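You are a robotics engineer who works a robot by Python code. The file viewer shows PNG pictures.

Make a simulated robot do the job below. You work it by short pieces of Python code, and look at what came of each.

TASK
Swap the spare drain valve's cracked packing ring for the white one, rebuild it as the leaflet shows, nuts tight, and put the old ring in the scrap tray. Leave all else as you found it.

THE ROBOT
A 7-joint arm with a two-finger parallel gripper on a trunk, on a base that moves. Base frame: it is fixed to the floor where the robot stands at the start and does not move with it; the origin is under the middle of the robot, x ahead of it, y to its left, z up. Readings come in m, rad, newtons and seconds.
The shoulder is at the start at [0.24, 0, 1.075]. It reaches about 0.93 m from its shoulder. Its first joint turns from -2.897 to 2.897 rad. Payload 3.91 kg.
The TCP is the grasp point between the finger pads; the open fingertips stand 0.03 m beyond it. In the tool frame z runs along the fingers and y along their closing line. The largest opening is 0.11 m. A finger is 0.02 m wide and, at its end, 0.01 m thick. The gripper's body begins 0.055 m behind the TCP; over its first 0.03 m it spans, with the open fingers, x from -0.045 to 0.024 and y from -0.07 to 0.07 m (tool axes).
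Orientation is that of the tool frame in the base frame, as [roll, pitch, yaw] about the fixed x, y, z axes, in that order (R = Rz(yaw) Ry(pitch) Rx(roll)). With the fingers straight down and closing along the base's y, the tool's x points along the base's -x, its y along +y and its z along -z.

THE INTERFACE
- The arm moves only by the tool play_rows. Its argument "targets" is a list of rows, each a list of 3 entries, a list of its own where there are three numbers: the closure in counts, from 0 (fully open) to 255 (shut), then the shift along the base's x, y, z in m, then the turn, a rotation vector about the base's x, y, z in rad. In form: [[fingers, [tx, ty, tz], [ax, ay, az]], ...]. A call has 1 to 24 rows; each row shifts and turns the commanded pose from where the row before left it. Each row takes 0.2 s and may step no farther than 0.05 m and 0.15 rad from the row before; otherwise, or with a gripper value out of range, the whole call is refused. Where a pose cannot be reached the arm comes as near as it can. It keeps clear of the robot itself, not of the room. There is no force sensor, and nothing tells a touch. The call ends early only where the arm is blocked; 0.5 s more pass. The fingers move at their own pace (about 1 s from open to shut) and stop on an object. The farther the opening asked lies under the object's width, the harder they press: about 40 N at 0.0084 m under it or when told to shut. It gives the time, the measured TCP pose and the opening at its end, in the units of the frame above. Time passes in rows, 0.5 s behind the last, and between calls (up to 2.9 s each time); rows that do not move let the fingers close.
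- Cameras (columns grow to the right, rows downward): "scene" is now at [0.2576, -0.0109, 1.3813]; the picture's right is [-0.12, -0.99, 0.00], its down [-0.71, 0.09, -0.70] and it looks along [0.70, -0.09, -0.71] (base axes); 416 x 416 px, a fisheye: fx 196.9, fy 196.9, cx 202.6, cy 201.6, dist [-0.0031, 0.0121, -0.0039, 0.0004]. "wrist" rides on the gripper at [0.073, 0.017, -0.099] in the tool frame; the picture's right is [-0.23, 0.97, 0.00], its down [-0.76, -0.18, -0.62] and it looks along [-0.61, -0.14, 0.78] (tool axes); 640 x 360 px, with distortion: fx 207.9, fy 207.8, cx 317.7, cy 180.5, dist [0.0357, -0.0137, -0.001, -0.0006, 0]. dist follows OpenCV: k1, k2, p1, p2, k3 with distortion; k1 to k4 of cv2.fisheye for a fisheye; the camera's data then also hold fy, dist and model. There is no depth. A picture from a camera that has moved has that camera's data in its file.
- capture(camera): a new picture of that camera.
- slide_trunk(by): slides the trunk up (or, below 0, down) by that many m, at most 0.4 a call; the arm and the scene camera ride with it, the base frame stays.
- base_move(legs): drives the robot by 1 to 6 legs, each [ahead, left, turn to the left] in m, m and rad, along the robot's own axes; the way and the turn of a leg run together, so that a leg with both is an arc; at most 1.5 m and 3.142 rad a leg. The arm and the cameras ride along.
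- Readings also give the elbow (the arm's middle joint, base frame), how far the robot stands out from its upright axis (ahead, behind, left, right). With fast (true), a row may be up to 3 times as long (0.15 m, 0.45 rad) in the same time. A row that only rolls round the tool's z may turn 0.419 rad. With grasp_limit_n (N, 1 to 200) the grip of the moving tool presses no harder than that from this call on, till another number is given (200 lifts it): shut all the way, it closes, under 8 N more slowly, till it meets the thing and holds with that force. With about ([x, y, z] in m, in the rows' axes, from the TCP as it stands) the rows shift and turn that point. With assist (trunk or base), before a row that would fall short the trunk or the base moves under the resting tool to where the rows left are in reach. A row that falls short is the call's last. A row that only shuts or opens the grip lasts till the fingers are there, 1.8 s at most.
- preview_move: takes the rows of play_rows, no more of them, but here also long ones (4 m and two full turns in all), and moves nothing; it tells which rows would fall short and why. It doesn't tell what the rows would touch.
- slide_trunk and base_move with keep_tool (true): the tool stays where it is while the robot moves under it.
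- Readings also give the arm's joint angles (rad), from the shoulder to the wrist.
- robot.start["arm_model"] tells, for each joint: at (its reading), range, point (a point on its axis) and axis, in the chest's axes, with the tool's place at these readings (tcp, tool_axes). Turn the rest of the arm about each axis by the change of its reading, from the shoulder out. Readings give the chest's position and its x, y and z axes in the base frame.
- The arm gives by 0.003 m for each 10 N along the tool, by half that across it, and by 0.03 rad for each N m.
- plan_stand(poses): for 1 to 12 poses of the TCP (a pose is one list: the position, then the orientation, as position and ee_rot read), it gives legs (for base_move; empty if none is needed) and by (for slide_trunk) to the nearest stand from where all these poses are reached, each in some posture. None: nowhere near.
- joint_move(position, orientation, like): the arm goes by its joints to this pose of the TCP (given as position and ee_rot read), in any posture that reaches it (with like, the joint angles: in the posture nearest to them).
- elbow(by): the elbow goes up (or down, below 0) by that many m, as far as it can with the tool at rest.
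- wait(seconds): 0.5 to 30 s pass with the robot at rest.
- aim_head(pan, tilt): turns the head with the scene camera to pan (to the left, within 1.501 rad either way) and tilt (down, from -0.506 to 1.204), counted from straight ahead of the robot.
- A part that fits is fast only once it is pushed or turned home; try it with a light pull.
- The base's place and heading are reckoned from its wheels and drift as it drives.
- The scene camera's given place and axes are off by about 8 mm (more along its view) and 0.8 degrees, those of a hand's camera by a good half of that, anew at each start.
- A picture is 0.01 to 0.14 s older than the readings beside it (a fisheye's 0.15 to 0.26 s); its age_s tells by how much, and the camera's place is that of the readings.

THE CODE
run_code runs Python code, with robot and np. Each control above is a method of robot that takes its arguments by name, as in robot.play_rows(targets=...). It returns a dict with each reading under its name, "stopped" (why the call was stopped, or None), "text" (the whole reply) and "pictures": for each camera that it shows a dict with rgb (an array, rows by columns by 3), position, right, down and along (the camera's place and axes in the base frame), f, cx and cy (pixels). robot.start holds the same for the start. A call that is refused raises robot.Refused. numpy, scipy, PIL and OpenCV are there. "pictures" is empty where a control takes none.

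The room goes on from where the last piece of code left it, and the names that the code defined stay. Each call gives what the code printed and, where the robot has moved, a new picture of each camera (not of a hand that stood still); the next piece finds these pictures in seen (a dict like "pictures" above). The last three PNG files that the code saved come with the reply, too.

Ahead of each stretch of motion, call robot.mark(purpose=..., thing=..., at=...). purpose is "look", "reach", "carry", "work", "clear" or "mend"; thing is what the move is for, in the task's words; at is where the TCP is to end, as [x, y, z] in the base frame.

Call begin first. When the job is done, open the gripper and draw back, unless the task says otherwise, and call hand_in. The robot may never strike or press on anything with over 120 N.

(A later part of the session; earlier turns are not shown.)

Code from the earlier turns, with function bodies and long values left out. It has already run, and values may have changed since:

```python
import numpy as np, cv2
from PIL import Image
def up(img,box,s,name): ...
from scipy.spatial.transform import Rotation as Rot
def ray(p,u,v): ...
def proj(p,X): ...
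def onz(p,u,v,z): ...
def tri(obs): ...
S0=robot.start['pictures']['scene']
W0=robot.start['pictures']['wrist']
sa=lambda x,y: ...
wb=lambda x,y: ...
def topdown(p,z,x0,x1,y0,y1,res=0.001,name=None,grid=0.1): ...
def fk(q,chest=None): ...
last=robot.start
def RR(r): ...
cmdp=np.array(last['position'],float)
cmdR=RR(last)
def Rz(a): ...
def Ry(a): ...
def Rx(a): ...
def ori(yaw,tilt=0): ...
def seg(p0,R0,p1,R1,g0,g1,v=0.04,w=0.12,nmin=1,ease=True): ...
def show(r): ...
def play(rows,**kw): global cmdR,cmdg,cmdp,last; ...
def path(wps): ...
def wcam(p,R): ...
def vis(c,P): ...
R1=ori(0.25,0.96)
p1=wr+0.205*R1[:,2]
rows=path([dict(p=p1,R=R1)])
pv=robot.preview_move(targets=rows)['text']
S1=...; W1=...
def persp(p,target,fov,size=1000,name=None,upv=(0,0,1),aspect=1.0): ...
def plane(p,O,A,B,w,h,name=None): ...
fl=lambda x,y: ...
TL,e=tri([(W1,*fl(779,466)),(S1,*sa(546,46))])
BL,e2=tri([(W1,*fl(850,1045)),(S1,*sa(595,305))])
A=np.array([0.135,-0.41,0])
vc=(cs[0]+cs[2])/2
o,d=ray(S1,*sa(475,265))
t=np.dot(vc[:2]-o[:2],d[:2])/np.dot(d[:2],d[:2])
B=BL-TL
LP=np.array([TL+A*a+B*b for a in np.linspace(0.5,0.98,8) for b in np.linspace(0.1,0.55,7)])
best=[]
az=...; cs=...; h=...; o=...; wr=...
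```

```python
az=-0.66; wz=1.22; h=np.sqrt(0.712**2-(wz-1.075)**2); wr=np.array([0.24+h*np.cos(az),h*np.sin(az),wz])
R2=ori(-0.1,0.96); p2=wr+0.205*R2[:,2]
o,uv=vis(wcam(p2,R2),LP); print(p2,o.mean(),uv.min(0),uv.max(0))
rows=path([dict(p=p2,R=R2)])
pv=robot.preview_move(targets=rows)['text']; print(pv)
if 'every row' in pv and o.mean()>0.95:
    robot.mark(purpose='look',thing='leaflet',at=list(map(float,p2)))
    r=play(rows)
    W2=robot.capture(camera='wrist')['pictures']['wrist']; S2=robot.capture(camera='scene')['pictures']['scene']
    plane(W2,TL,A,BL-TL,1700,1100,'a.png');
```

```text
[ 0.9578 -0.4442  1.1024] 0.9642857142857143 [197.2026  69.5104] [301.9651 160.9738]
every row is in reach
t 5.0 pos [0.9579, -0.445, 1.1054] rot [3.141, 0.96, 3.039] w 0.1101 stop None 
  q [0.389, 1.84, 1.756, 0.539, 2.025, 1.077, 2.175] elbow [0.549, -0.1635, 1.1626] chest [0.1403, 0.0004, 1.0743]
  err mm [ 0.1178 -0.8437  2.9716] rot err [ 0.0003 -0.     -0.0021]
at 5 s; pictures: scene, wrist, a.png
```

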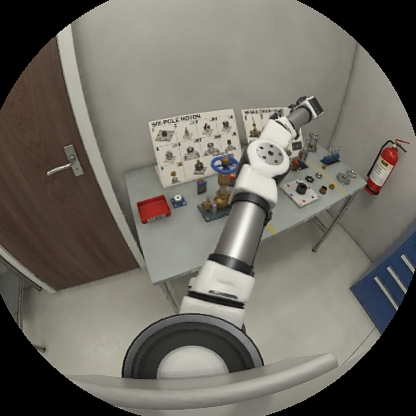

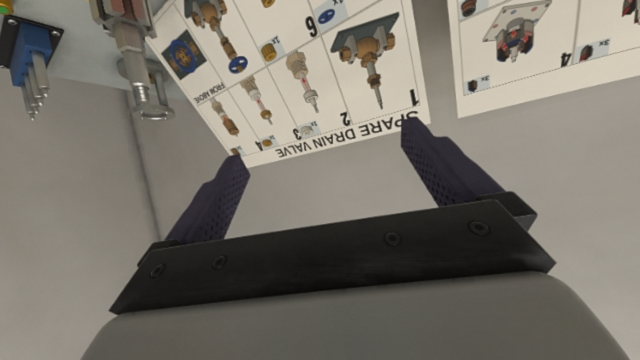

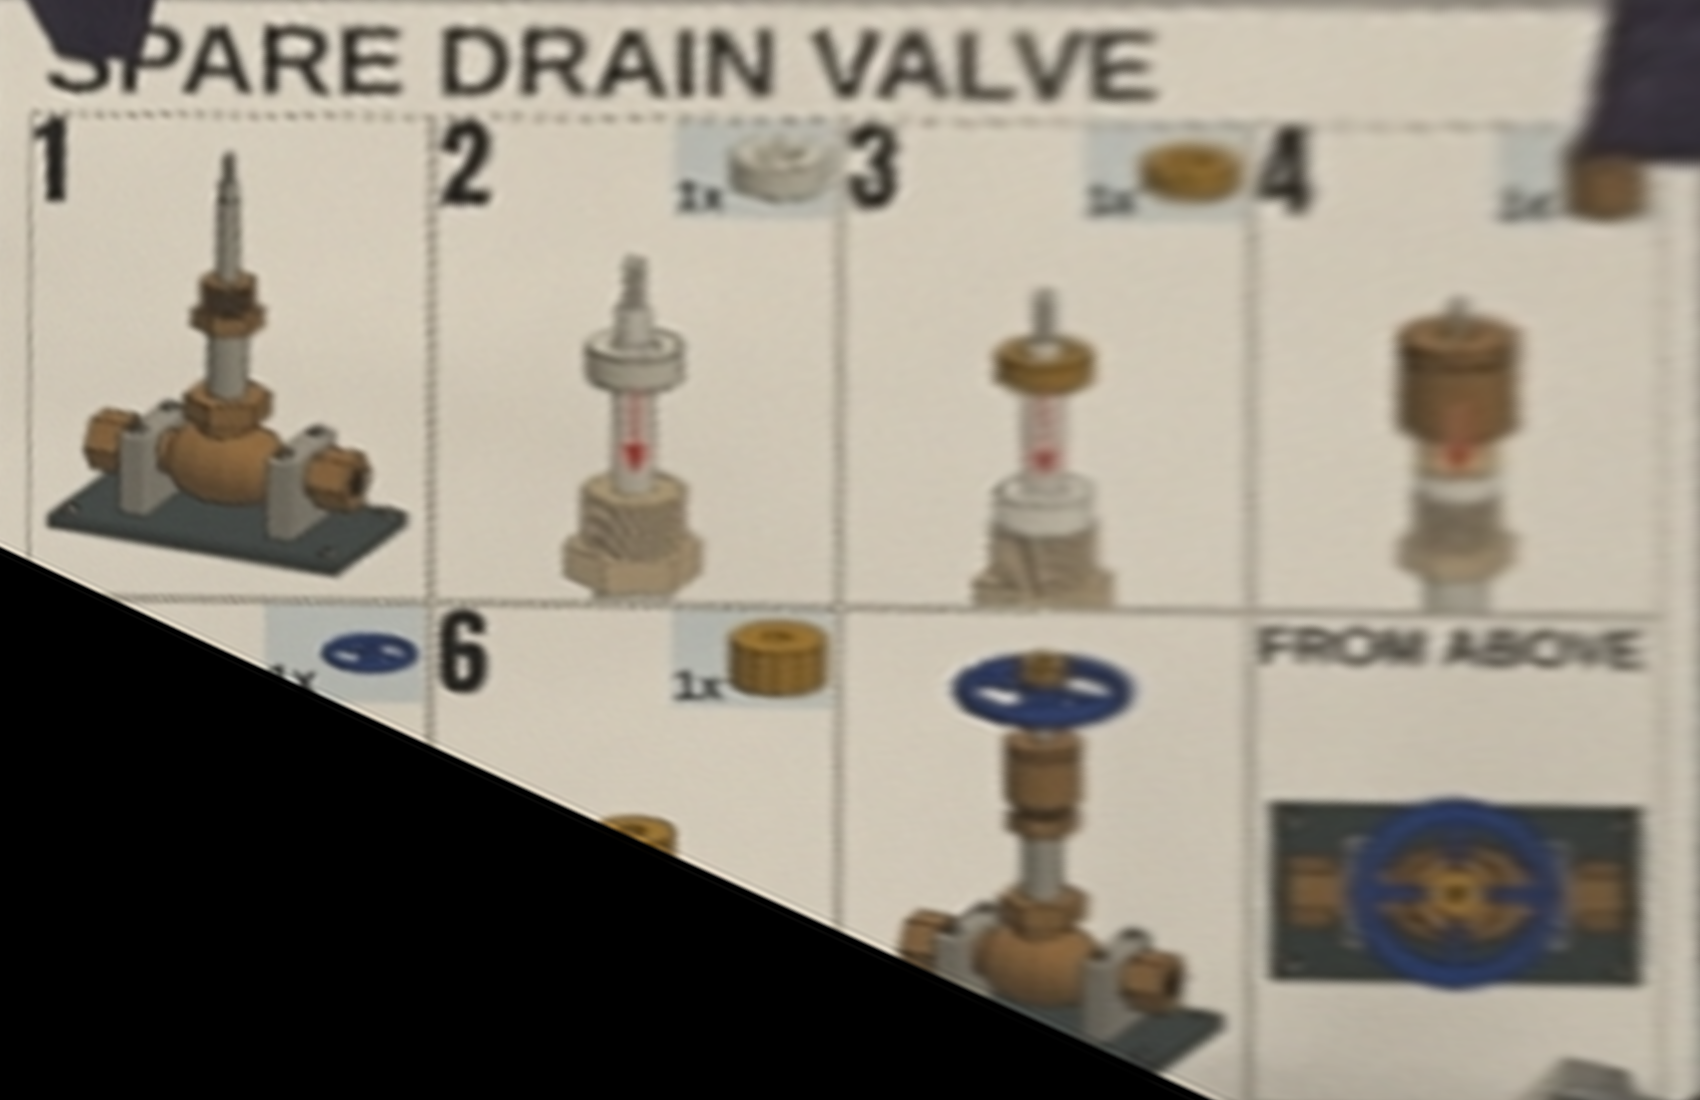

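```python
p3=np.array([0.755,-0.16,1.125]); R3=ori(0.1)
rows=path([dict(p=p3,R=R3)])
pv=robot.preview_move(targets=rows)['text']; print(pv)
V={}
def snap(n):
    w=robot.capture(camera='wrist'); s=robot.capture(camera='scene')
    V[n]=dict(w=w['pictures']['wrist'],s=s['pictures']['scene'],p=np.array(last['position']),R=RR(last),q=last['joint angles'],gw=last['grip_width'],cmdp=cmdp.copy(),cmdR=cmdR.copy())
    return V[n]
if 'every row' in pv:
    robot.mark(purpose='reach',thing='wheel nut',at=list(map(float,p3)))
    r=play(rows); v=snap('a1')
    up(v['w']['rgb'],(160,0,520,240),5,'a.png')
```

```text
every row is in reach
t 7.4 pos [0.7534, -0.1568, 1.1241] rot [-3.139, 0.004, -3.045] w 0.1101 stop None 
  q [-0.475, 1.936, 1.312, 1.421, 1.236, 1.862, 2.002] elbow [0.5505, 0.1229, 1.213] chest [0.1387, -0.0003, 1.076]
  err mm [-1.6  3.2 -0.9] rot err [-0.0022 -0.0042 -0.0034]
at 7 s; pictures: scene, wrist, a.png
```

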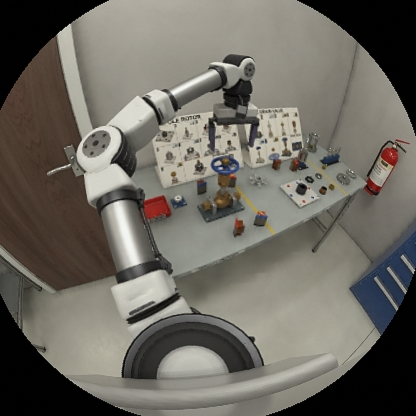

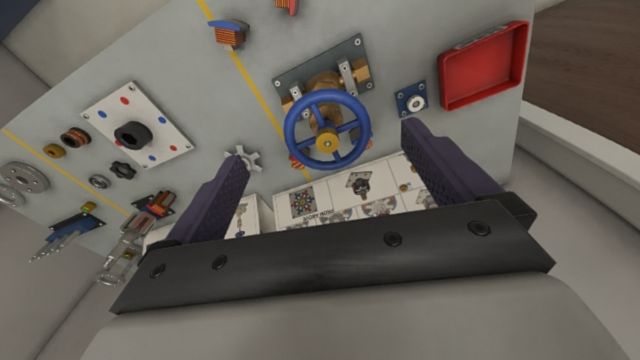

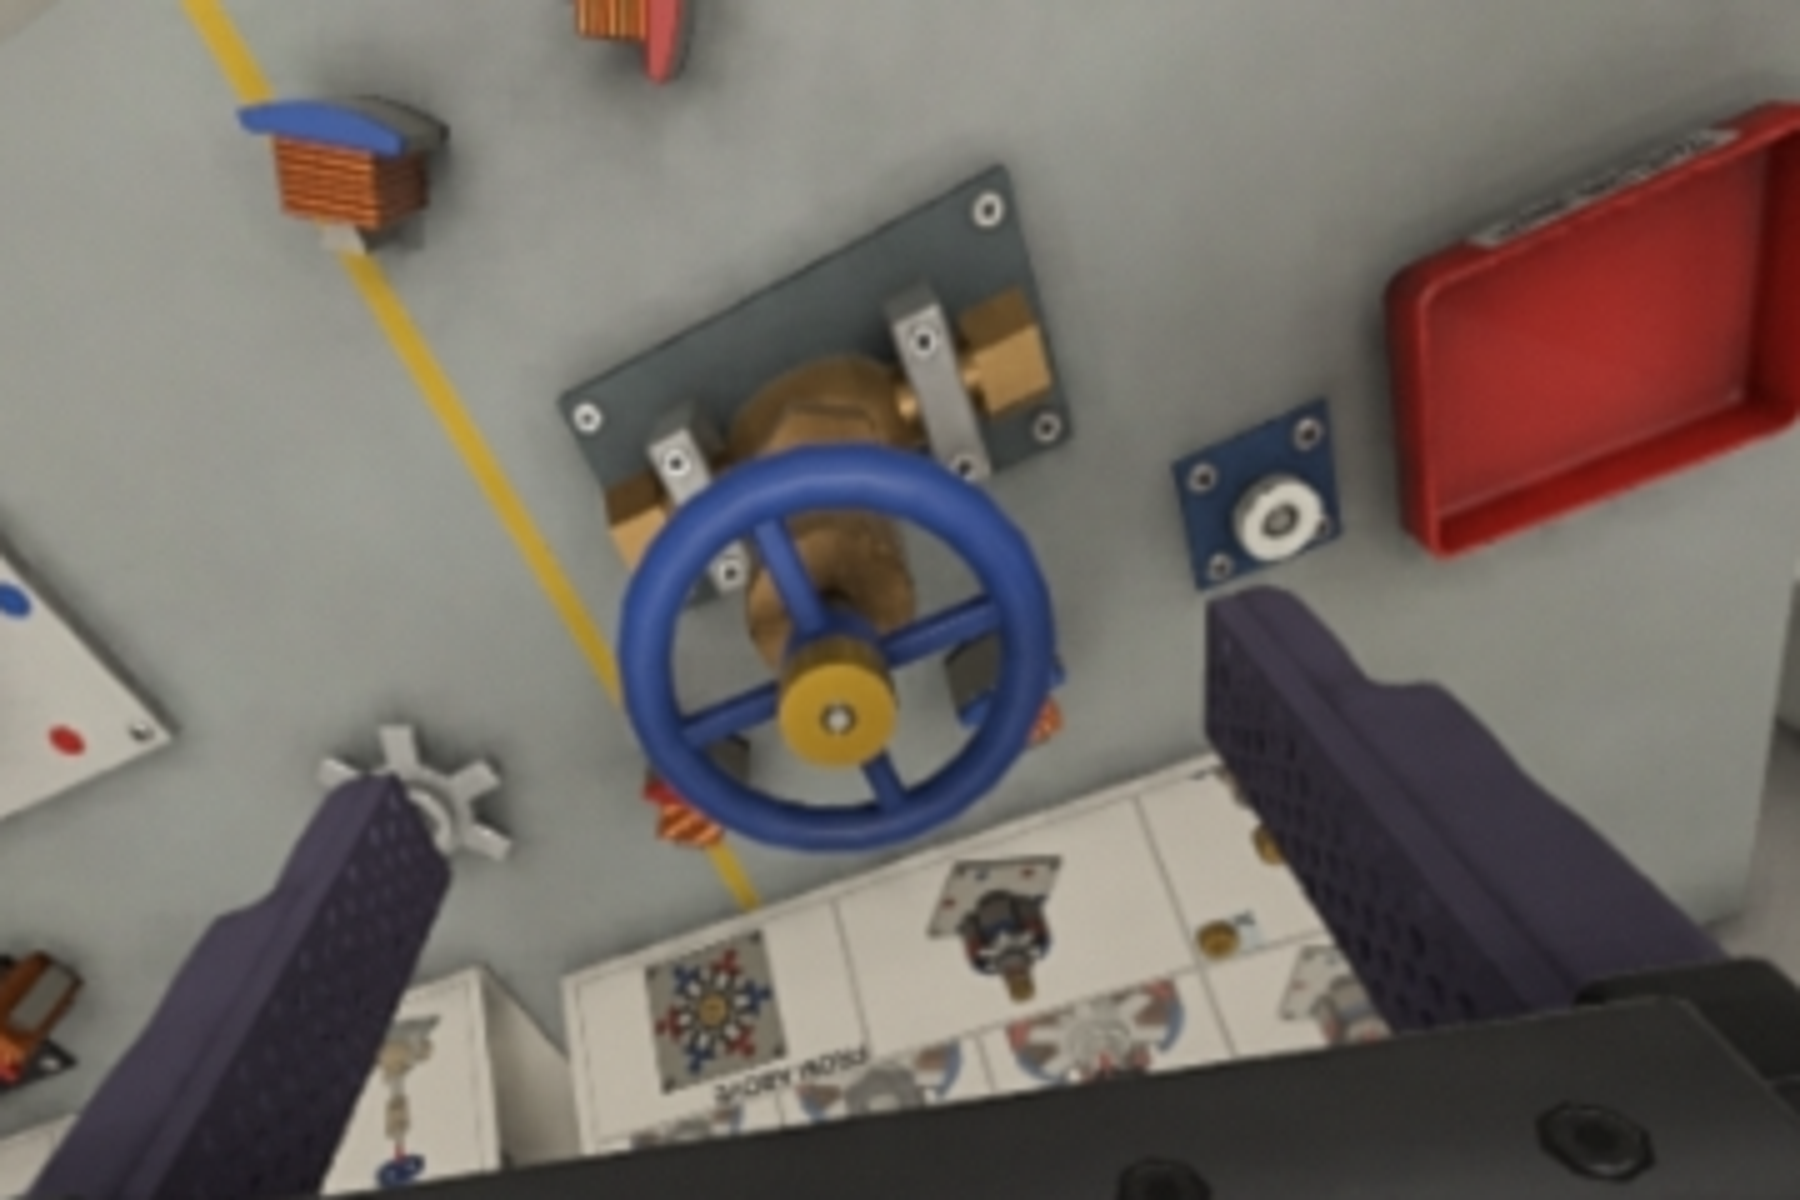

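```python
r=robot.capture(camera='wrist'); print(r['text']); print(r.keys())
w=r['pictures']['wrist']; print({a:b for a,b in w.items() if a!='rgb'}); print({a:b for a,b in v['w'].items() if a!='rgb'})
print(wcam(v['p'],v['R'])['position'])
za=lambda x,y:(160+(x+.5)/5-.5,(y+.5)/5-.5)
im,c=persp(S1,(0.81,-0.1,0.9),0.55,1100,None,aspect=1.4)
for n,a,b in [('nut',(838,719),(936,287)),('white',(1278,520),(468,672)),('s1',(988,209),(772,878)),('s2',(587,416),(1116,752)),('s3',(1046,427),(694,753))]:
    print(n,tri([(v['w'],*za(*a)),(c,*b)]))
im,c=persp(v['s'],(0.78,-0.15,1.02),0.55,1100,'a.png',aspect=1.0)
```

```text
taken
dict_keys(['stopped', 'text', 'taken', 'pictures'])
{'position': array([ 0.6771, -0.1465,  1.2228]), 'right': array([0.1334, 0.991 , 0.0007]), 'down': array([ 0.7734, -0.1045,  0.6252]), 'along': array([ 0.6197, -0.0829, -0.7805]), 'f': 207.9, 'cx': 317.7, 'cy': 180.5, 'fy': 207.8, 'dist': array([ 0.0357, -0.0137, -0.001 , -0.0006,  0.    ]), 'model': 'radial', 'age_s': 0.03}
{'position': array([ 0.6771, -0.1465,  1.2228]), 'right': array([0.1334, 0.991 , 0.0007]), 'down': array([ 0.7734, -0.1045,  0.6252]), 'along': array([ 0.6197, -0.0829, -0.7805]), 'f': 207.9, 'cx': 317.7, 'cy': 180.5, 'fy': 207.8, 'dist': array([ 0.0357, -0.0137, -0.001 , -0.0006,  0.    ]), 'model': 'radial', 'age_s': 0.03}
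[ 0.6779 -0.1452  1.2223]
nut (array([ 0.7828, -0.1507,  1.0295]), [0.00013049997959921667, 0.00013049997959914178])
white (array([0.8341, 0.0177, 0.829 ]), [0.0021193013196094453, 0.002119301319609546])
s1 (array([ 0.7235, -0.0873,  0.8134]), [0.0002732720519367266, 0.00027327205193664164])
s2 (array([ 0.7667, -0.2332,  0.8119]), [5.754488863308144e-05, 5.754488863319846e-05])
s3 (array([ 0.793 , -0.0668,  0.8119]), [0.00010628987786860955, 0.00010628987786854504])
at 7 s; pictures: a.png
```

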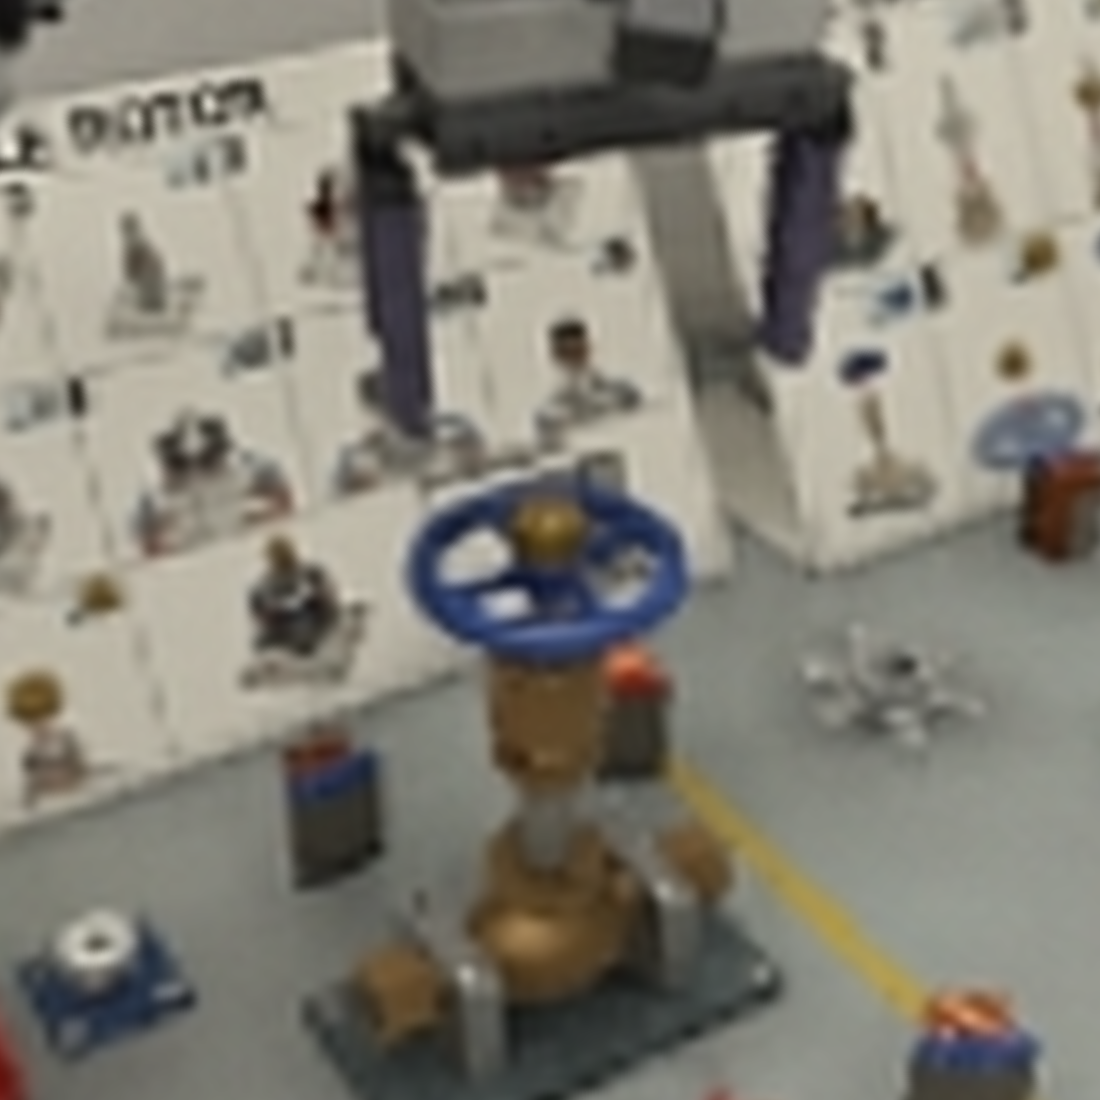

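```python
data=[(W0,[0.4685,-0.3484,1.1405],[3.141,0,-3.141],[0.005,1.894,1.086,1.824,1.108,1.927,1.148],[0.1391,0.0001,1.0749],None),
(W1,[0.9092,-0.4588,0.9814],[3.135,0.958,-2.902],[0.518,1.695,1.894,0.546,2.182,1.302,1.696],[0.1403,0.0002,1.0743],p1),
(W2,[0.9579,-0.445,1.1054],[3.141,0.96,3.039],[0.389,1.84,1.756,0.539,2.025,1.077,2.175],[0.1403,0.0004,1.0743],p2),
(v['w'],v['p'],last['ee_rot'],last['joint angles'],last['chest position'],p3)]
for w,p,e,q,ch,cp in data:
    R=Rot.from_euler('xyz',e).as_matrix(); p=np.array(p)
    Rc=np.array([w['right'],w['down'],w['along']]).T
    t,Rt,_=fk(q)
    print('cam off',R.T@(w['position']-p),'rot',Rot.from_matrix(R.T@Rc).as_rotvec(),'fk-p',t+np.array([0.14,0,1.075])-p,'fk rot',Rot.from_matrix(Rt@R.T).as_rotvec(),'cam off fk',Rt.T@(w['position']-t-np.array([0.14,0,1.075])),Rot.from_matrix(Rt.T@Rc).as_rotvec())
    if cp is not None: print('   cmd: ',R.T@(w['position']-cp))
print(last['text'])
print(S0['position'],S1['position'],S2['position'],v['s']['position'])
print(S0['along'],S1['along'],S2['along'],v['s']['along'])
```

```text
cam off [ 0.0736  0.0186 -0.0986] rot [-0.4773 -0.6035  1.7243] fk-p [-0.0002  0.     -0.0005] fk rot [ 0.      0.0001 -0.0014] cam off fk [ 0.0735  0.0185 -0.099 ] [-0.4777 -0.6032  1.723 ]
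cam off [ 0.0731  0.0165 -0.0977] rot [-0.4774 -0.6031  1.7227] fk-p [0.0013 0.0011 0.0005] fk rot [ 0.0008 -0.0016  0.0007] cam off fk [ 0.0742  0.0158 -0.0988] [-0.4753 -0.6025  1.7228]
   cmd:  [ 0.0737  0.0168 -0.0968]
cam off [ 0.0731  0.0175 -0.0983] rot [-0.4777 -0.6019  1.7241] fk-p [-0.0001  0.0006  0.0012] fk rot [ 0.0011 -0.0006 -0.0005] cam off fk [ 0.0739  0.0168 -0.0975] [-0.4774 -0.6014  1.7229]
   cmd:  [ 0.0705  0.0167 -0.0998]
cam off [ 0.0746  0.0174 -0.099 ] rot [-0.4787 -0.5999  1.7258] fk-p [-0.0007  0.0003 -0.0016] fk rot [ 0.0015  0.0002 -0.0007] cam off fk [ 0.0739  0.0171 -0.1006] [-0.4779 -0.6009  1.7246]
   cmd:  [ 0.0758  0.0207 -0.0982]
time_s: 7.4
position: [0.7534, -0.1568, 1.1241]
ee_rot: [-3.139, 0.004, -3.045]
grip_width: 0.1101
joint angles: [-0.475, 1.936, 1.312, 1.421, 1.236, 1.862, 2.002]
elbow: [0.5505, 0.1229, 1.213]
joints allow a turn about the tool's z of: [1.047, -5.061]
trunk travel left (down, up): [-0.59, 0.092]
robot x, y, heading: [0.0019, 0.0033, -0.004]
stands out: [0.802, 0.34, 0.34, 0.34]
chest position: [0.1387, -0.0003, 1.076]
chest axes: [[1.0, -0.0001, 0.0001], [0.0001, 1.0, -0.0001], [-0.0001, 0.0001, 1.0]]
head pan, tilt: [-0.124, 0.792]
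[ 0.2576 -0.0109  1.3813] [ 0.2576 -0.0109  1.38  ] [ 0.2577 -0.0107  1.3799] [ 0.2576 -0.0109  1.3821]
[ 0.6969 -0.0868 -0.7119] [ 0.6969 -0.0868 -0.7119] [ 0.6968 -0.0869 -0.7119] [ 0.6969 -0.0869 -0.7118]
at 7 s; pictures: none, as the robot has not moved
```

```python
CAM=np.array([0.0736,0.0172,-0.0986])
G=lambda w:int(round(255*(1-w/0.11)))
p4=np.array([0.7825,-0.1507,1.078]); R4=ori(-0.8)
rows=path([dict(p=p4,R=R4,g=G(0.07),w=0.14)])
robot.mark(purpose='reach',thing='wheel nut',at=list(map(float,p4)))
r=play(rows); v=snap('a2')
up(v['w']['rgb'],(160,0,520,240),5,'a.png')
```

```text
t 9.6 pos [0.7843, -0.15, 1.0788] rot [-3.14, 0.0, 2.341] w 0.07 stop None 
  q [-0.445, 1.817, 1.314, 1.375, 1.368, 1.864, 2.948] elbow [0.5688, 0.1191, 1.1701] chest [0.1388, -0.0003, 1.076]
  err mm [1.8 0.7 0.8] rot err [-0.0011  0.0011 -0.0006]
at 10 s; pictures: scene, wrist, a.png
```

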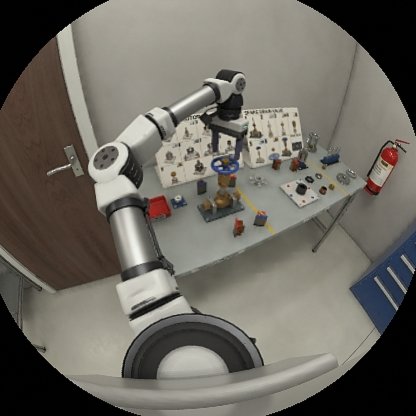

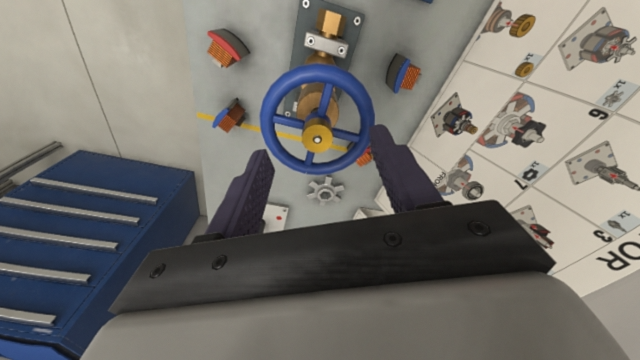

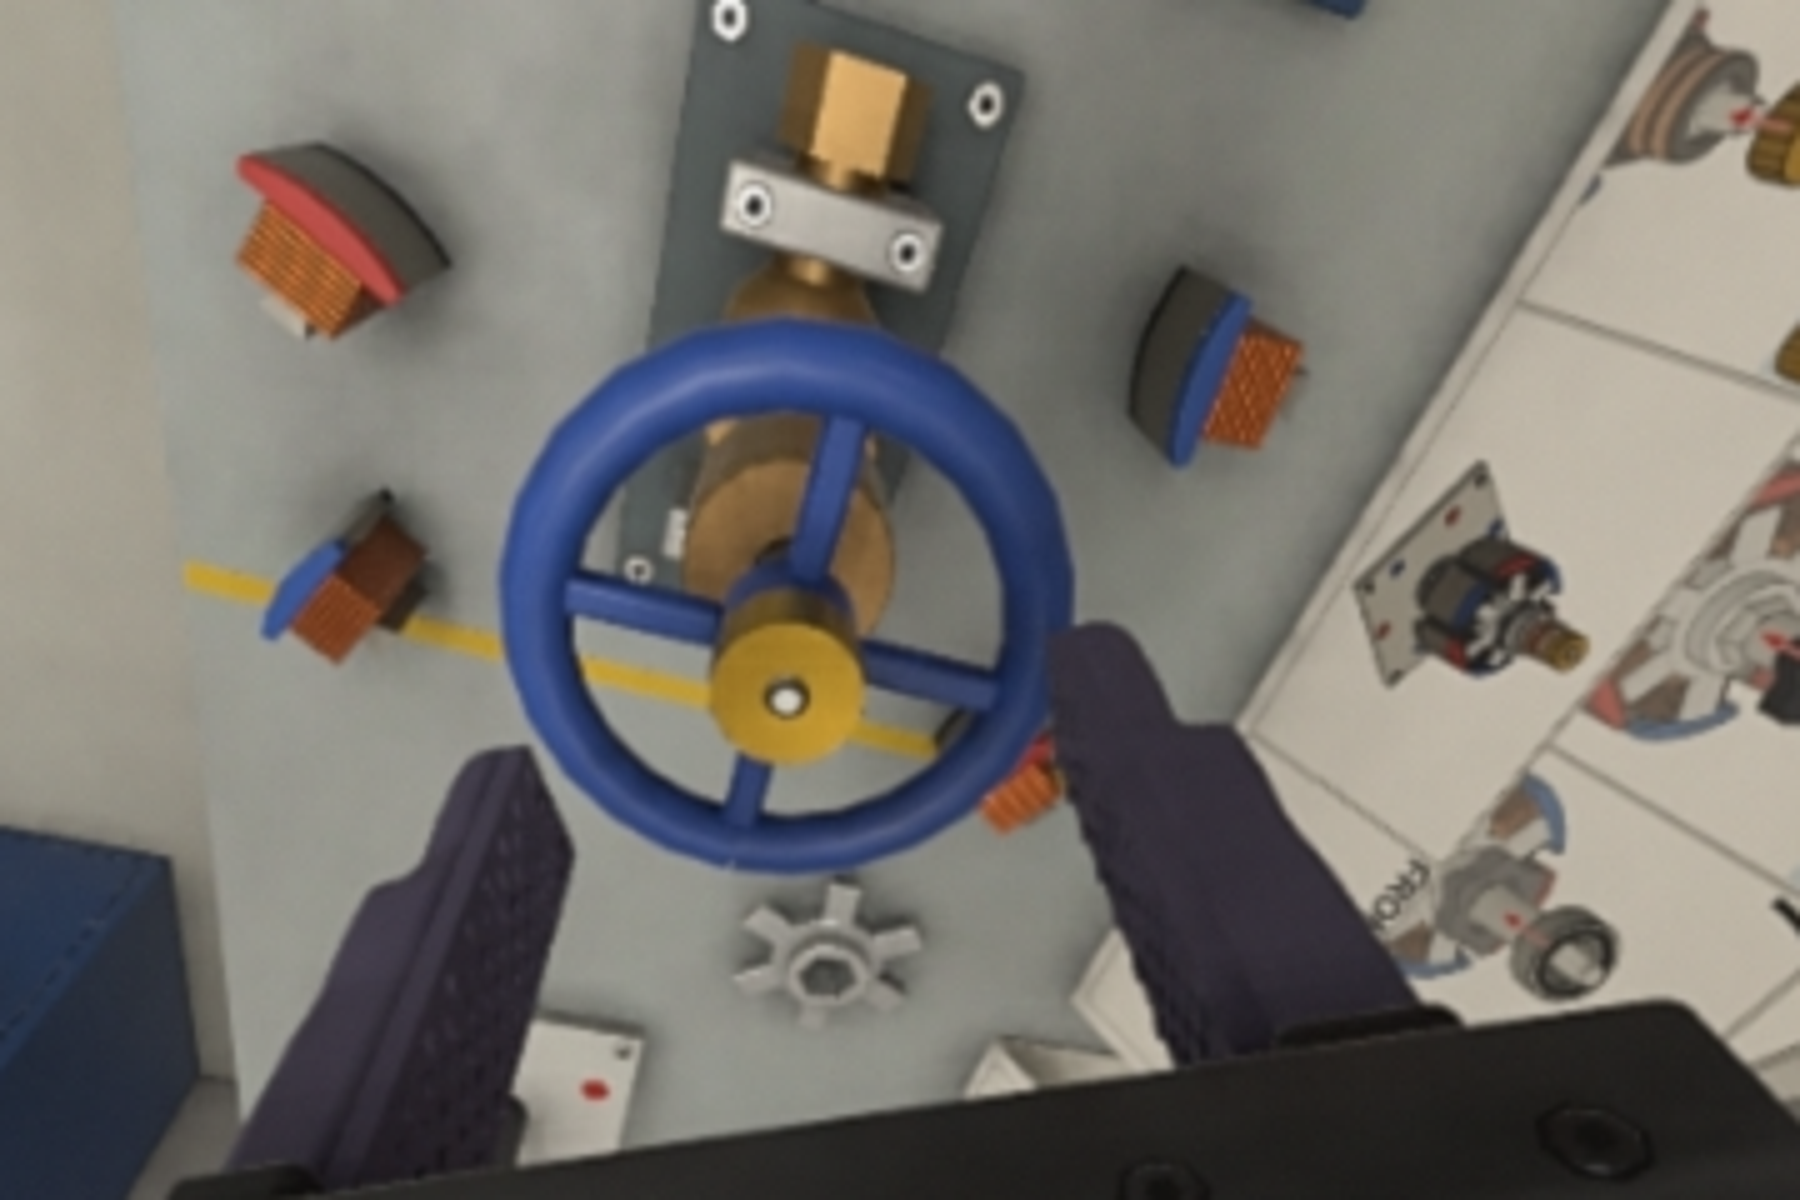

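```python
def crops(items,name,s=12,h=20,cols=4,gain=None):
    tiles=[]
    for img,u,v_ in items:
        u0,v0=int(round(u))-h,int(round(v_))-h
        pad=cv2.copyMakeBorder(img,h+5,h+5,h+5,h+5,cv2.BORDER_CONSTANT)
        t=pad[v0+h+5:v0+3*h+5,u0+h+5:u0+3*h+5]
        if gain: t=(255*(t/255.)**gain).astype(np.uint8)
        t=cv2.resize(t,None,fx=s,fy=s,interpolation=cv2.INTER_CUBIC)
        for k in range(2*h):
            if (u0+k)%5==0:
                x=int((k+.5)*s); cv2.line(t,(x,0),(x,6),(0,255,0),1); cv2.putText(t,str(u0+k),(x-12,17),0,0.35,(0,255,0),1)
            if (v0+k)%5==0:
                y=int((k+.5)*s); cv2.line(t,(0,y),(6,y),(0,255,0),1); cv2.putText(t,str(v0+k),(8,y+4),0,0.35,(0,255,0),1)
        for a in range(2*h):
            for b in range(2*h):
                if (u0+a)%5==0 and (v0+b)%5==0: cv2.circle(t,(int((a+.5)*s),int((b+.5)*s)),1,(0,255,0),-1)
        tiles.append(t)
    while len(tiles)%cols: tiles.append(np.zeros_like(tiles[0]))
    Image.fromarray(np.vstack([np.hstack(tiles[i:i+cols]) for i in range(0,len(tiles),cols)])).save(name)
a1=V['a1']['w']['rgb'];a2=V['a2']['w']['rgb']
crops([(W2['rgb'],240,165),(W2['rgb'],408,132),(a2,266,160),(a2,378,138),(a1,240,165),(a1,408,132)],'a.png',s=13,h=22,cols=3,gain=0.6)
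for n in ('a1','a2'):
    vv=V[n]; w=vv['gw']/2
    P=np.array([[0.01,-w,0.03],[-0.01,-w,0.03],[0.01,w,0.03],[-0.01,w,0.03]])
    print(proj(wcam(np.zeros(3),np.eye(3)),P))
```

```text
[[239.7211 154.129 ]
 [251.6207 175.8283]
 [398.2826 120.2891]
 [397.9832 147.2326]]
[[266.1732 148.6171]
 [276.1868 171.0867]
 [366.5136 127.2181]
 [368.8614 152.9867]]
at 10 s; pictures: a.png
```

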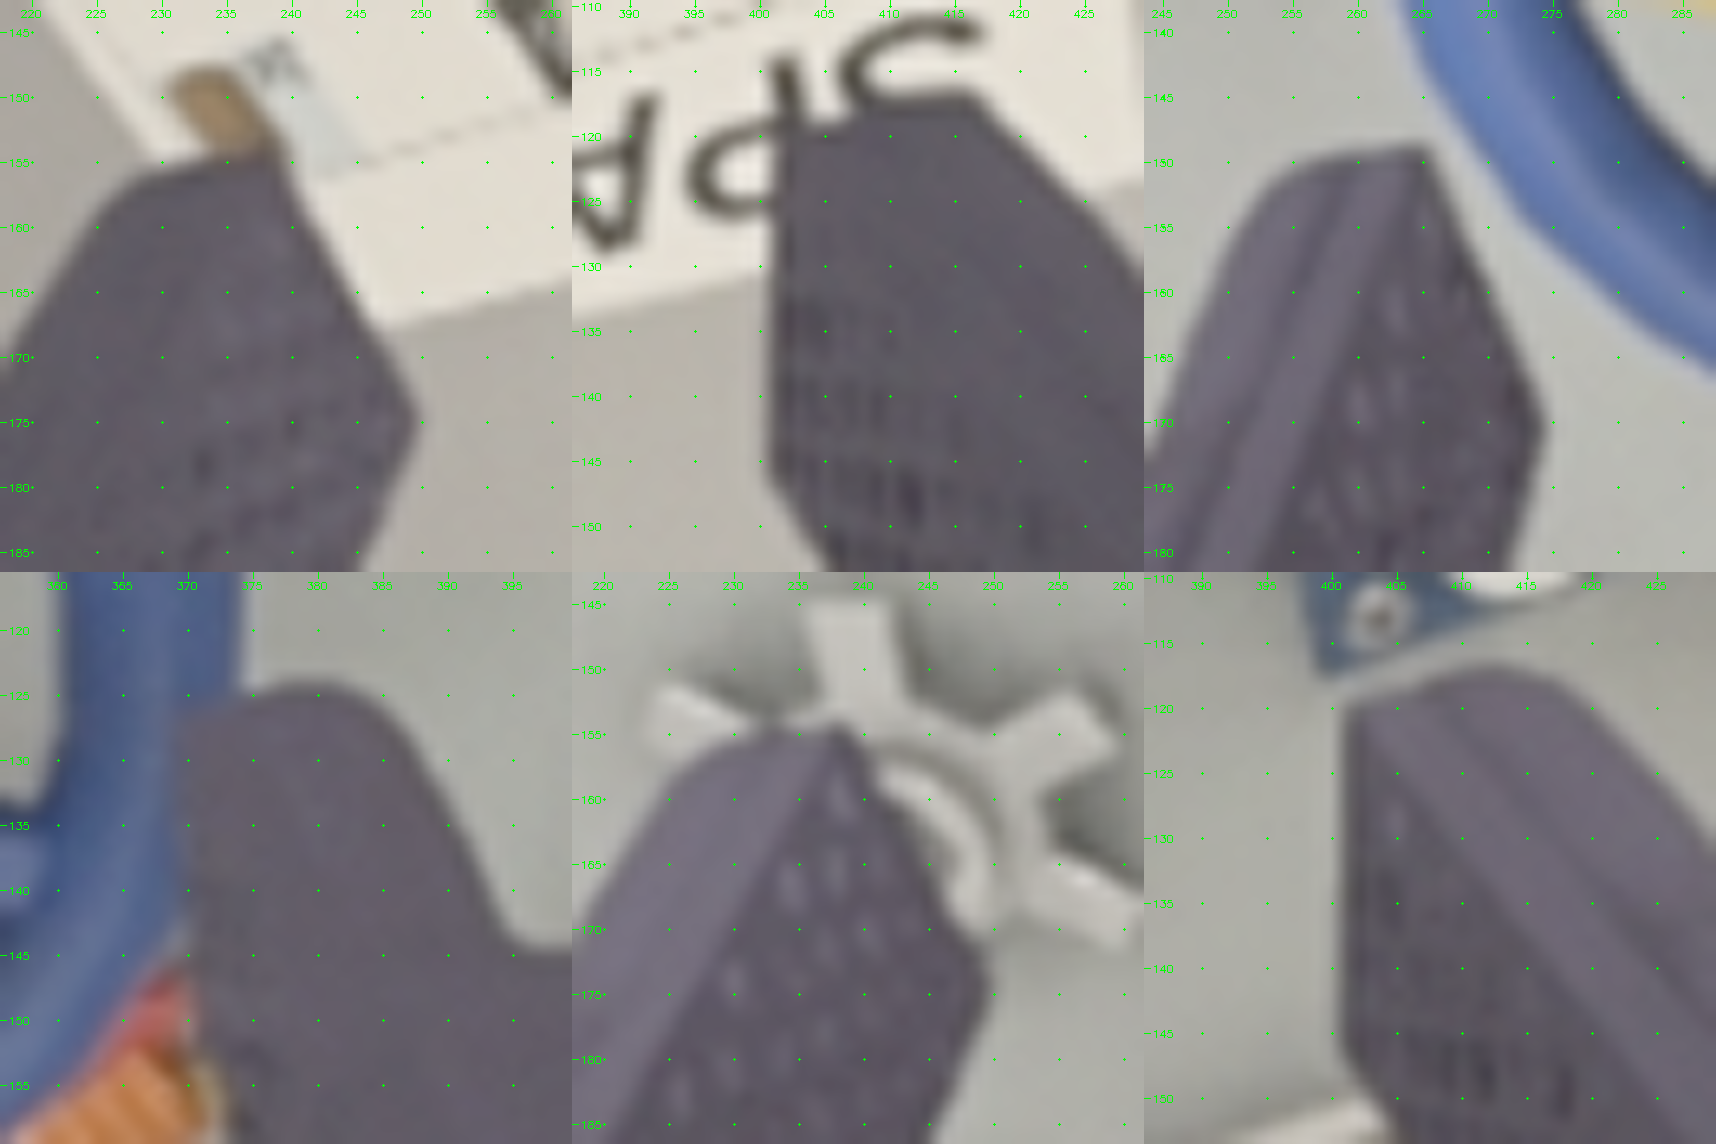

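```python
from scipy.optimize import least_squares
RC0=Rot.from_rotvec([-0.4777,-0.6020,1.7238]).as_matrix()
def refine(img,u,v_,dark=True,r=1.6):
    g=img.astype(float).mean(2); big=cv2.resize(g,None,fx=1,fy=1)
    x0,y0=int(round(u)),int(round(v_)); 
    pad=cv2.copyMakeBorder(g,12,12,12,12,cv2.BORDER_REPLICATE)
    t=pad[y0+2:y0+23,x0+2:x0+23]; s=10
    t=cv2.resize(t,None,fx=s,fy=s,interpolation=cv2.INTER_CUBIC)
    d=cv2.GaussianBlur(t,(0,0),s*r*0.4)-cv2.GaussianBlur(t,(0,0),s*r*0.8)
    if dark:d=-d
    cx,cy=(u-x0+10.5)*s-.5,(v_-y0+10.5)*s-.5
    Y,X=np.mgrid[:d.shape[0],:d.shape[1]]; d[(X-cx)**2+(Y-cy)**2>(1.8*s)**2]=-1e9
    j,i=np.unravel_index(d.argmax(),d.shape)
    return ((i+.5)/s-10.5+x0,(j+.5)/s-10.5+y0)
OBS=[] # (view,point,u,v,sigma)
def add(view,name,uv,dark=True,ref=True,sig=0.25):
    if ref:
        n=refine(V[view]['w']['rgb'],*uv,dark=dark); print(view,name,np.round(uv,1),np.round(n,2)); uv=n
    OBS.append((view,name,uv[0],uv[1],sig))
for n,a in dict(s1=(988,209),s2=(587,416),s3=(1046,427),c1=(923,340),c2=(965,467),c3=(676,462),c4=(729,572),b1=(1202,477),b2=(1308,432),b3=(1219,566)).items(): add('a1',n,za(*a))
add('a1','nut',za(838,719),dark=False); add('a2','nut',za(787,699),dark=False)
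for n,a in dict(s1=(730,17),s3=(986,103),c1=(754,204),c2=(907,251),s2=(638,570)).items(): add('a2',n,za(*a))
add('a1','rd1',za(66,740),ref=False,sig=0.3);add('a2','rd1',za(595,1089),ref=False,sig=0.3)
add('a1','ps',za(140,733),ref=False,sig=0.5);add('a2','ps',za(623,1051),ref=False,sig=0.5)
add('a1','lc',za(563,978),ref=False,sig=0.5);add('a2','lc',za(1235,726),ref=False,sig=0.5)
add('a1','lc2',za(476,966),ref=False,sig=0.7);add('a2','lc2',za(1000,1038),ref=False,sig=0.7)
FING=[(0.1101,1,-1,238.6,154.2),(0.1101,-1,-1,250,174.7),(0.1101,1,1,400.9,119.6),(0.1101,-1,1,400.7,146.5),(0.07,1,-1,265.2,148.6),(0.07,-1,-1,274.6,170.3),(0.07,1,1,369.0,126.3)]
def toolpose(vv):
    w=vv['w']; Rc=np.array([w['right'],w['down'],w['along']]).T
    u,_,vt=np.linalg.svd(Rc); Rc=u@vt
    Rb=Rc@RC0.T; pb=w['position']-Rb@CAM
    R=Rot.from_matrix([Rb,vv['R']]).mean().as_matrix()
    return (pb+vv['p'])/2,R
def mkcam(p,R,dc,dr):
    Rc=R@Rot.from_rotvec(dr).as_matrix()@RC0
    d=dict(W0); d['position']=p+R@(CAM+dc); d['right'],d['down'],d['along']=Rc.T; return d
def BA(verbose=True):
    global DC,DR,PT,POSE
    views=sorted(set(o[0] for o in OBS)); 
    names=[n for n in sorted(set(o[1] for o in OBS)) if sum(o[1]==n for o in OBS)>1]
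    P0={k:toolpose(V[k]) for k in views}
    X0=[tri([(V[o[0]]['w'],o[2],o[3]) for o in OBS if o[1]==n])[0] for n in names]
    nv=len(views)
    def unpack(x):
        return x[:3],x[3:6],x[6:9],x[9:9+6*nv].reshape(nv,6),x[9+6*nv:].reshape(-1,3)
    def res(x):
        dc,dr,fg,dv,X=unpack(x); r=[dc/0.003,dr/0.006,fg/np.array([0.002,0.001,0.0007]),(dv[:,:3]/0.0004).ravel(),(dv[:,3:]/0.0009).ravel()]
        for i,k in enumerate(views):
            c=mkcam(P0[k][0]+dv[i,:3],Rot.from_rotvec(dv[i,3:]).as_matrix()@P0[k][1],dc,dr)
            ob=[o for o in OBS if o[0]==k and o[1] in names]
            uv=proj(c,X[[names.index(o[1]) for o in ob]])
            r.append(((uv-np.array([o[2:4] for o in ob]))/np.array([o[4] for o in ob])[:,None]).ravel())
        c=mkcam(np.zeros(3),np.eye(3),dc,dr)
        P=np.array([[sx*(0.01+fg[1]),sy*(w/2+fg[0]),0.03+fg[2]] for w,sx,sy,_,_ in FING])
        r.append(((proj(c,P)-np.array([f[3:] for f in FING]))/0.4).ravel())
        return np.concatenate(r)
    s=least_squares(res,np.r_[np.zeros(9+6*nv),np.ravel(X0)],x_scale=0.001,loss='soft_l1',f_scale=2)
    DC,DR,fg,dv,X=unpack(s.x); sd=np.sqrt(np.diag(np.linalg.inv(s.jac.T@s.jac))); sdc,sdr,sfg,_,sX=unpack(sd)
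    PT=dict(zip(names,X)); POSE={k:(P0[k][0]+dv[i,:3],Rot.from_rotvec(dv[i,3:]).as_matrix()@P0[k][1]) for i,k in enumerate(views)}
    if verbose:
        print('cost',2*s.cost,len(s.fun)-len(s.x)); print('dc',DC,sdc,'dr',DR,sdr,'fg',fg,sfg)
        for n,x,e in zip(names,X,sX): print(n,x,e)
        for i,k in enumerate(views): print(k,POSE[k][0],dv[i])
BA()
def camof(k):
    p,R=POSE[k] if k in POSE else toolpose(V[k]); c=mkcam(p,R,DC,DR); c['rgb']=V[k]['w']['rgb']; return c
```

```text
a1 s1 [357.2  41.4] [357.25  41.55]
a1 s2 [277.   82.8] [276.95  83.25]
a1 s3 [368.8  85. ] [368.85  85.05]
a1 c1 [344.2  67.6] [344.25  67.85]
a1 c2 [352.6  93. ] [352.45  93.05]
a1 c3 [294.8  92. ] [294.75  92.25]
a1 c4 [305.4 114. ] [305.65 114.25]
a1 b1 [400.  95.] [400.35  95.35]
a1 b2 [421.2  86. ] [421.35  86.45]
a1 b3 [403.4 112.8] [403.75 113.35]
a1 nut [327.2 143.4] [327.25 143.55]
a2 nut [317.  139.4] [318.05 139.35]
a2 s1 [305.6   3. ] [305.35   2.95]
a2 s3 [356.8  20.2] [356.75  20.55]
a2 c1 [310.4  40.4] [310.35  40.65]
a2 c2 [341.   49.8] [341.05  50.15]
a2 s2 [287.2 113.6] [287.25 113.65]
cost 251.8805006668567 24
dc [-0.0005 -0.0013 -0.0003] [0.0009 0.0005 0.0014] dr [-0.0027  0.0011 -0.0031] [0.0028 0.0046 0.0027] fg [ 0.0013 -0.0003  0.    ] [0.0005 0.0002 0.0007]
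c1 [ 0.7519 -0.1149  0.8535] [0.0008 0.0009 0.005 ]
c2 [ 0.7916 -0.1029  0.8532] [0.001  0.001  0.0055]
lc [0.2766 0.0672 1.8391] [0.0366 0.0173 0.044 ]
lc2 [ 1.0591 -0.3818  0.7721] [0.0115 0.0089 0.0152]
nut [ 0.7853 -0.1517  1.0285] [0.0008 0.0006 0.0017]
ps [ 0.8766 -0.4715  0.7998] [0.0036 0.0074 0.0097]
rd1 [ 0.8771 -0.5082  0.7976] [0.0029 0.0068 0.0086]
s1 [ 0.7262 -0.0866  0.8004] [0.0011 0.0014 0.0064]
s2 [ 0.7714 -0.2367  0.8013] [0.001  0.0016 0.0066]
s3 [ 0.798  -0.0651  0.7985] [0.0012 0.0019 0.0077]
a1 [ 0.7535 -0.1572  1.1245] [ 0.0006 -0.0005  0.0002 -0.0002  0.0001 -0.0001]
a2 [ 0.7846 -0.15    1.0783] [-0.0006  0.0005 -0.0002  0.0001 -0.0003  0.    ]
at 10 s; pictures: none, as the robot has not moved
```

```python
OBS=[o for o in OBS if o[1] not in('lc','lc2') and not(o[0]=='a2' and o[1]=='nut')]
OBS.append(('a2','nut',317.05,139.45,0.25))
BA()
def circ(c,z,r,n=72): 
    a=np.linspace(0,2*np.pi,n,endpoint=False); return np.c_[c[0]+r*np.cos(a),c[1]+r*np.sin(a),np.full(n,z)]
def overlay(cam,curves,center,h=40,s=12,name=None,gain=None):
    u,v_=proj(cam,np.array(center))[0]; u0,v0=int(u)-h,int(v_)-h
    pad=cv2.copyMakeBorder(cam['rgb'],200,200,200,200,cv2.BORDER_CONSTANT)
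    t=pad[v0+200:v0+200+2*h,u0+200:u0+200+2*h]
    if gain: t=(255*(t/255.)**gain).astype(np.uint8)
    t=cv2.resize(t,None,fx=s,fy=s,interpolation=cv2.INTER_CUBIC)
    cols=[(255,0,0),(0,255,0),(0,255,255),(255,0,255),(255,255,255),(255,128,0)]
    for i,P in enumerate(curves):
        for a,b in proj(cam,P): cv2.circle(t,(int((a-u0+.5)*s),int((b-v0+.5)*s)),1,cols[i%6],-1)
    if name: Image.fromarray(t).save(name)
    return t
ax=PT['nut']
cur=[circ(ax,ax[2],0.012),circ(ax,ax[2]-0.014,0.012),circ(ax,ax[2]-0.018,0.045),circ(ax,ax[2]-0.048,0.02)]
Image.fromarray(np.hstack([overlay(camof(k),cur,ax-[0,0,0.02],h=62,s=7) for k in('a1','a2')])).save('a.png')
```

```text
cost 7.962264846570294 22
dc [-0.0001 -0.0003  0.0003] [0.0009 0.0006 0.0014] dr [ 0.0032 -0.0036 -0.0009] [0.0029 0.0047 0.0026] fg [ 0.0012 -0.0003 -0.    ] [0.0005 0.0002 0.0007]
c1 [ 0.7521 -0.1162  0.8575] [0.0008 0.0009 0.0048]
c2 [ 0.7913 -0.1044  0.8576] [0.0009 0.001  0.0053]
nut [ 0.7846 -0.1518  1.03  ] [0.0006 0.0005 0.0015]
ps [ 0.8745 -0.4686  0.8074] [0.0035 0.0072 0.0094]
rd1 [ 0.8748 -0.5047  0.8055] [0.0028 0.0066 0.0083]
s1 [ 0.7269 -0.0886  0.8065] [0.0011 0.0014 0.0061]
s2 [ 0.7711 -0.2365  0.8078] [0.0009 0.0015 0.0063]
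s3 [ 0.7974 -0.0677  0.8055] [0.0011 0.0018 0.0074]
a1 [ 0.7531 -0.1569  1.1244] [ 0.0003 -0.0002  0.0001 -0.     -0.0001 -0.0002]
a2 [ 0.785  -0.1502  1.0784] [-0.0003  0.0002 -0.0001 -0.      0.      0.0001]
at 10 s; pictures: a.png
```

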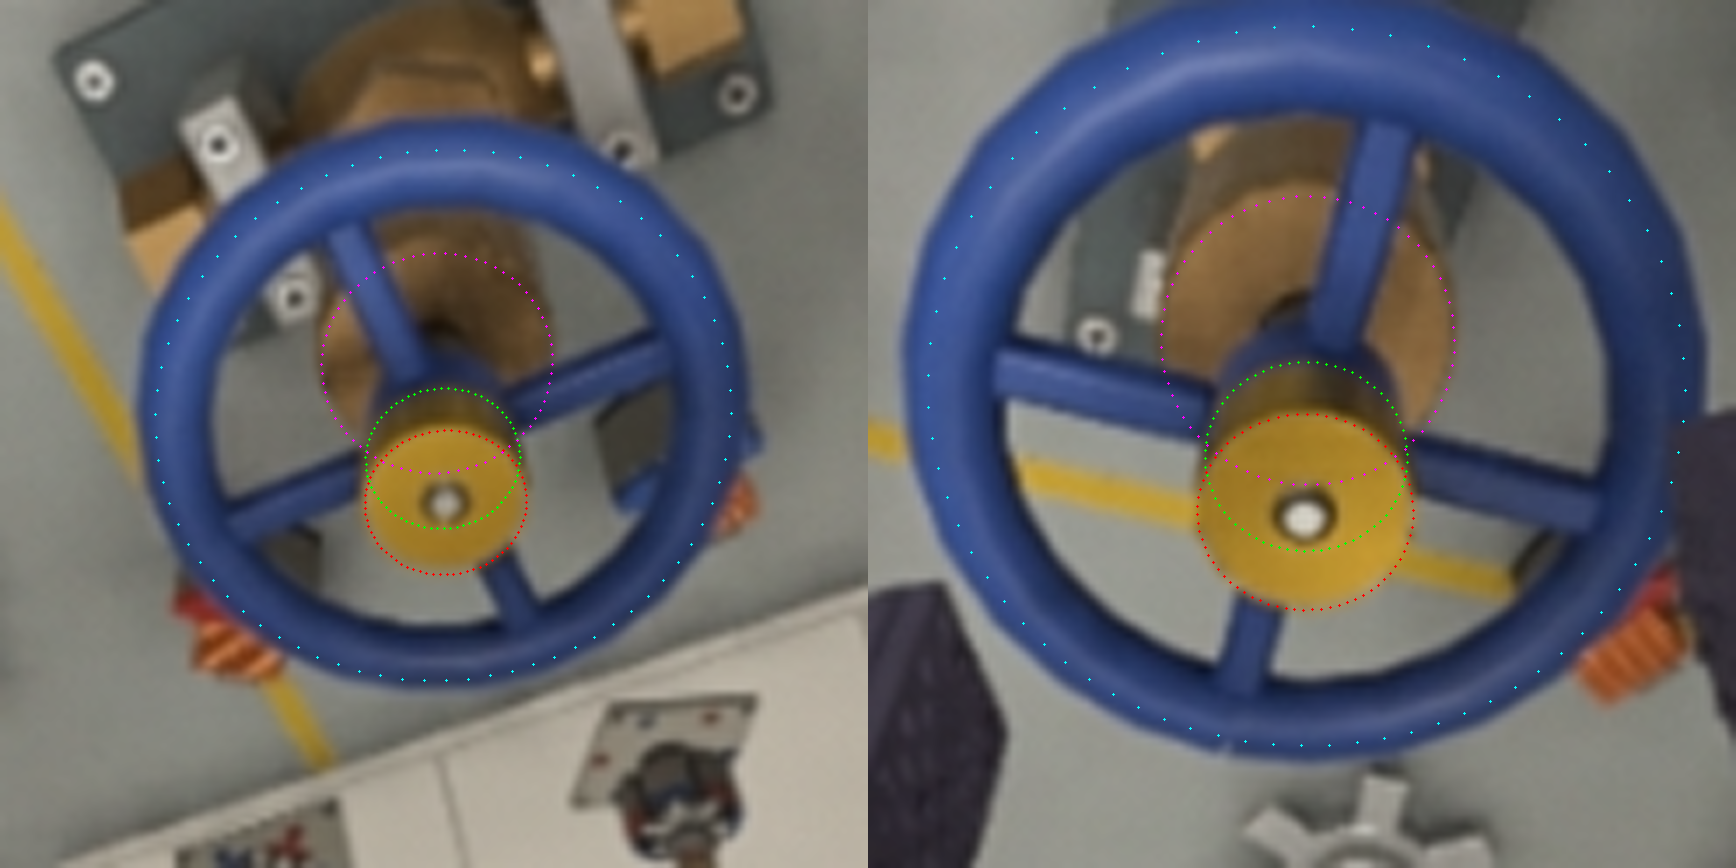

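```python
AX=np.array([0.7846,-0.1518])
p5=np.array([AX[0]-0.001,AX[1]-0.0003,1.0478])
robot.mark(purpose='reach',thing='wheel nut',at=list(map(float,p5)))
r=play(path([dict(p=p5,g=G(0.04),n=3)])); v=snap('a3')
print(toolpose(v)[0]); c=camof('a3')
print(onz(c,*refine(c['rgb'],*proj(c,PT['nut'])[0],dark=False,r=3),1.030))
cur=[circ(AX,1.029,0.012),circ(AX,1.015,0.012)]
overlay(c,cur,[*AX,1.02],h=50,s=10,name='a.png',gain=0.8);
print(robot.preview_move(targets=[[G(0.04),[0,0,0.0002],[0,0,0.4]]])['text'])
```

```text
t 10.8 pos [0.7838, -0.1514, 1.047] rot [-3.14, 0.002, 2.341] w 0.0402 stop None 
  q [-0.461, 1.775, 1.342, 1.422, 1.395, 1.822, 2.936] elbow [0.5688, 0.1258, 1.1583] chest [0.1388, -0.0003, 1.076]
  err mm [ 0.2  0.7 -0.8] rot err [-0.0025 -0.0003 -0.0006]
[ 0.7839 -0.1513  1.0481]
[ 0.7839 -0.1529  1.03  ]
every row is in reach
at 11 s; pictures: scene, wrist, a.png
```

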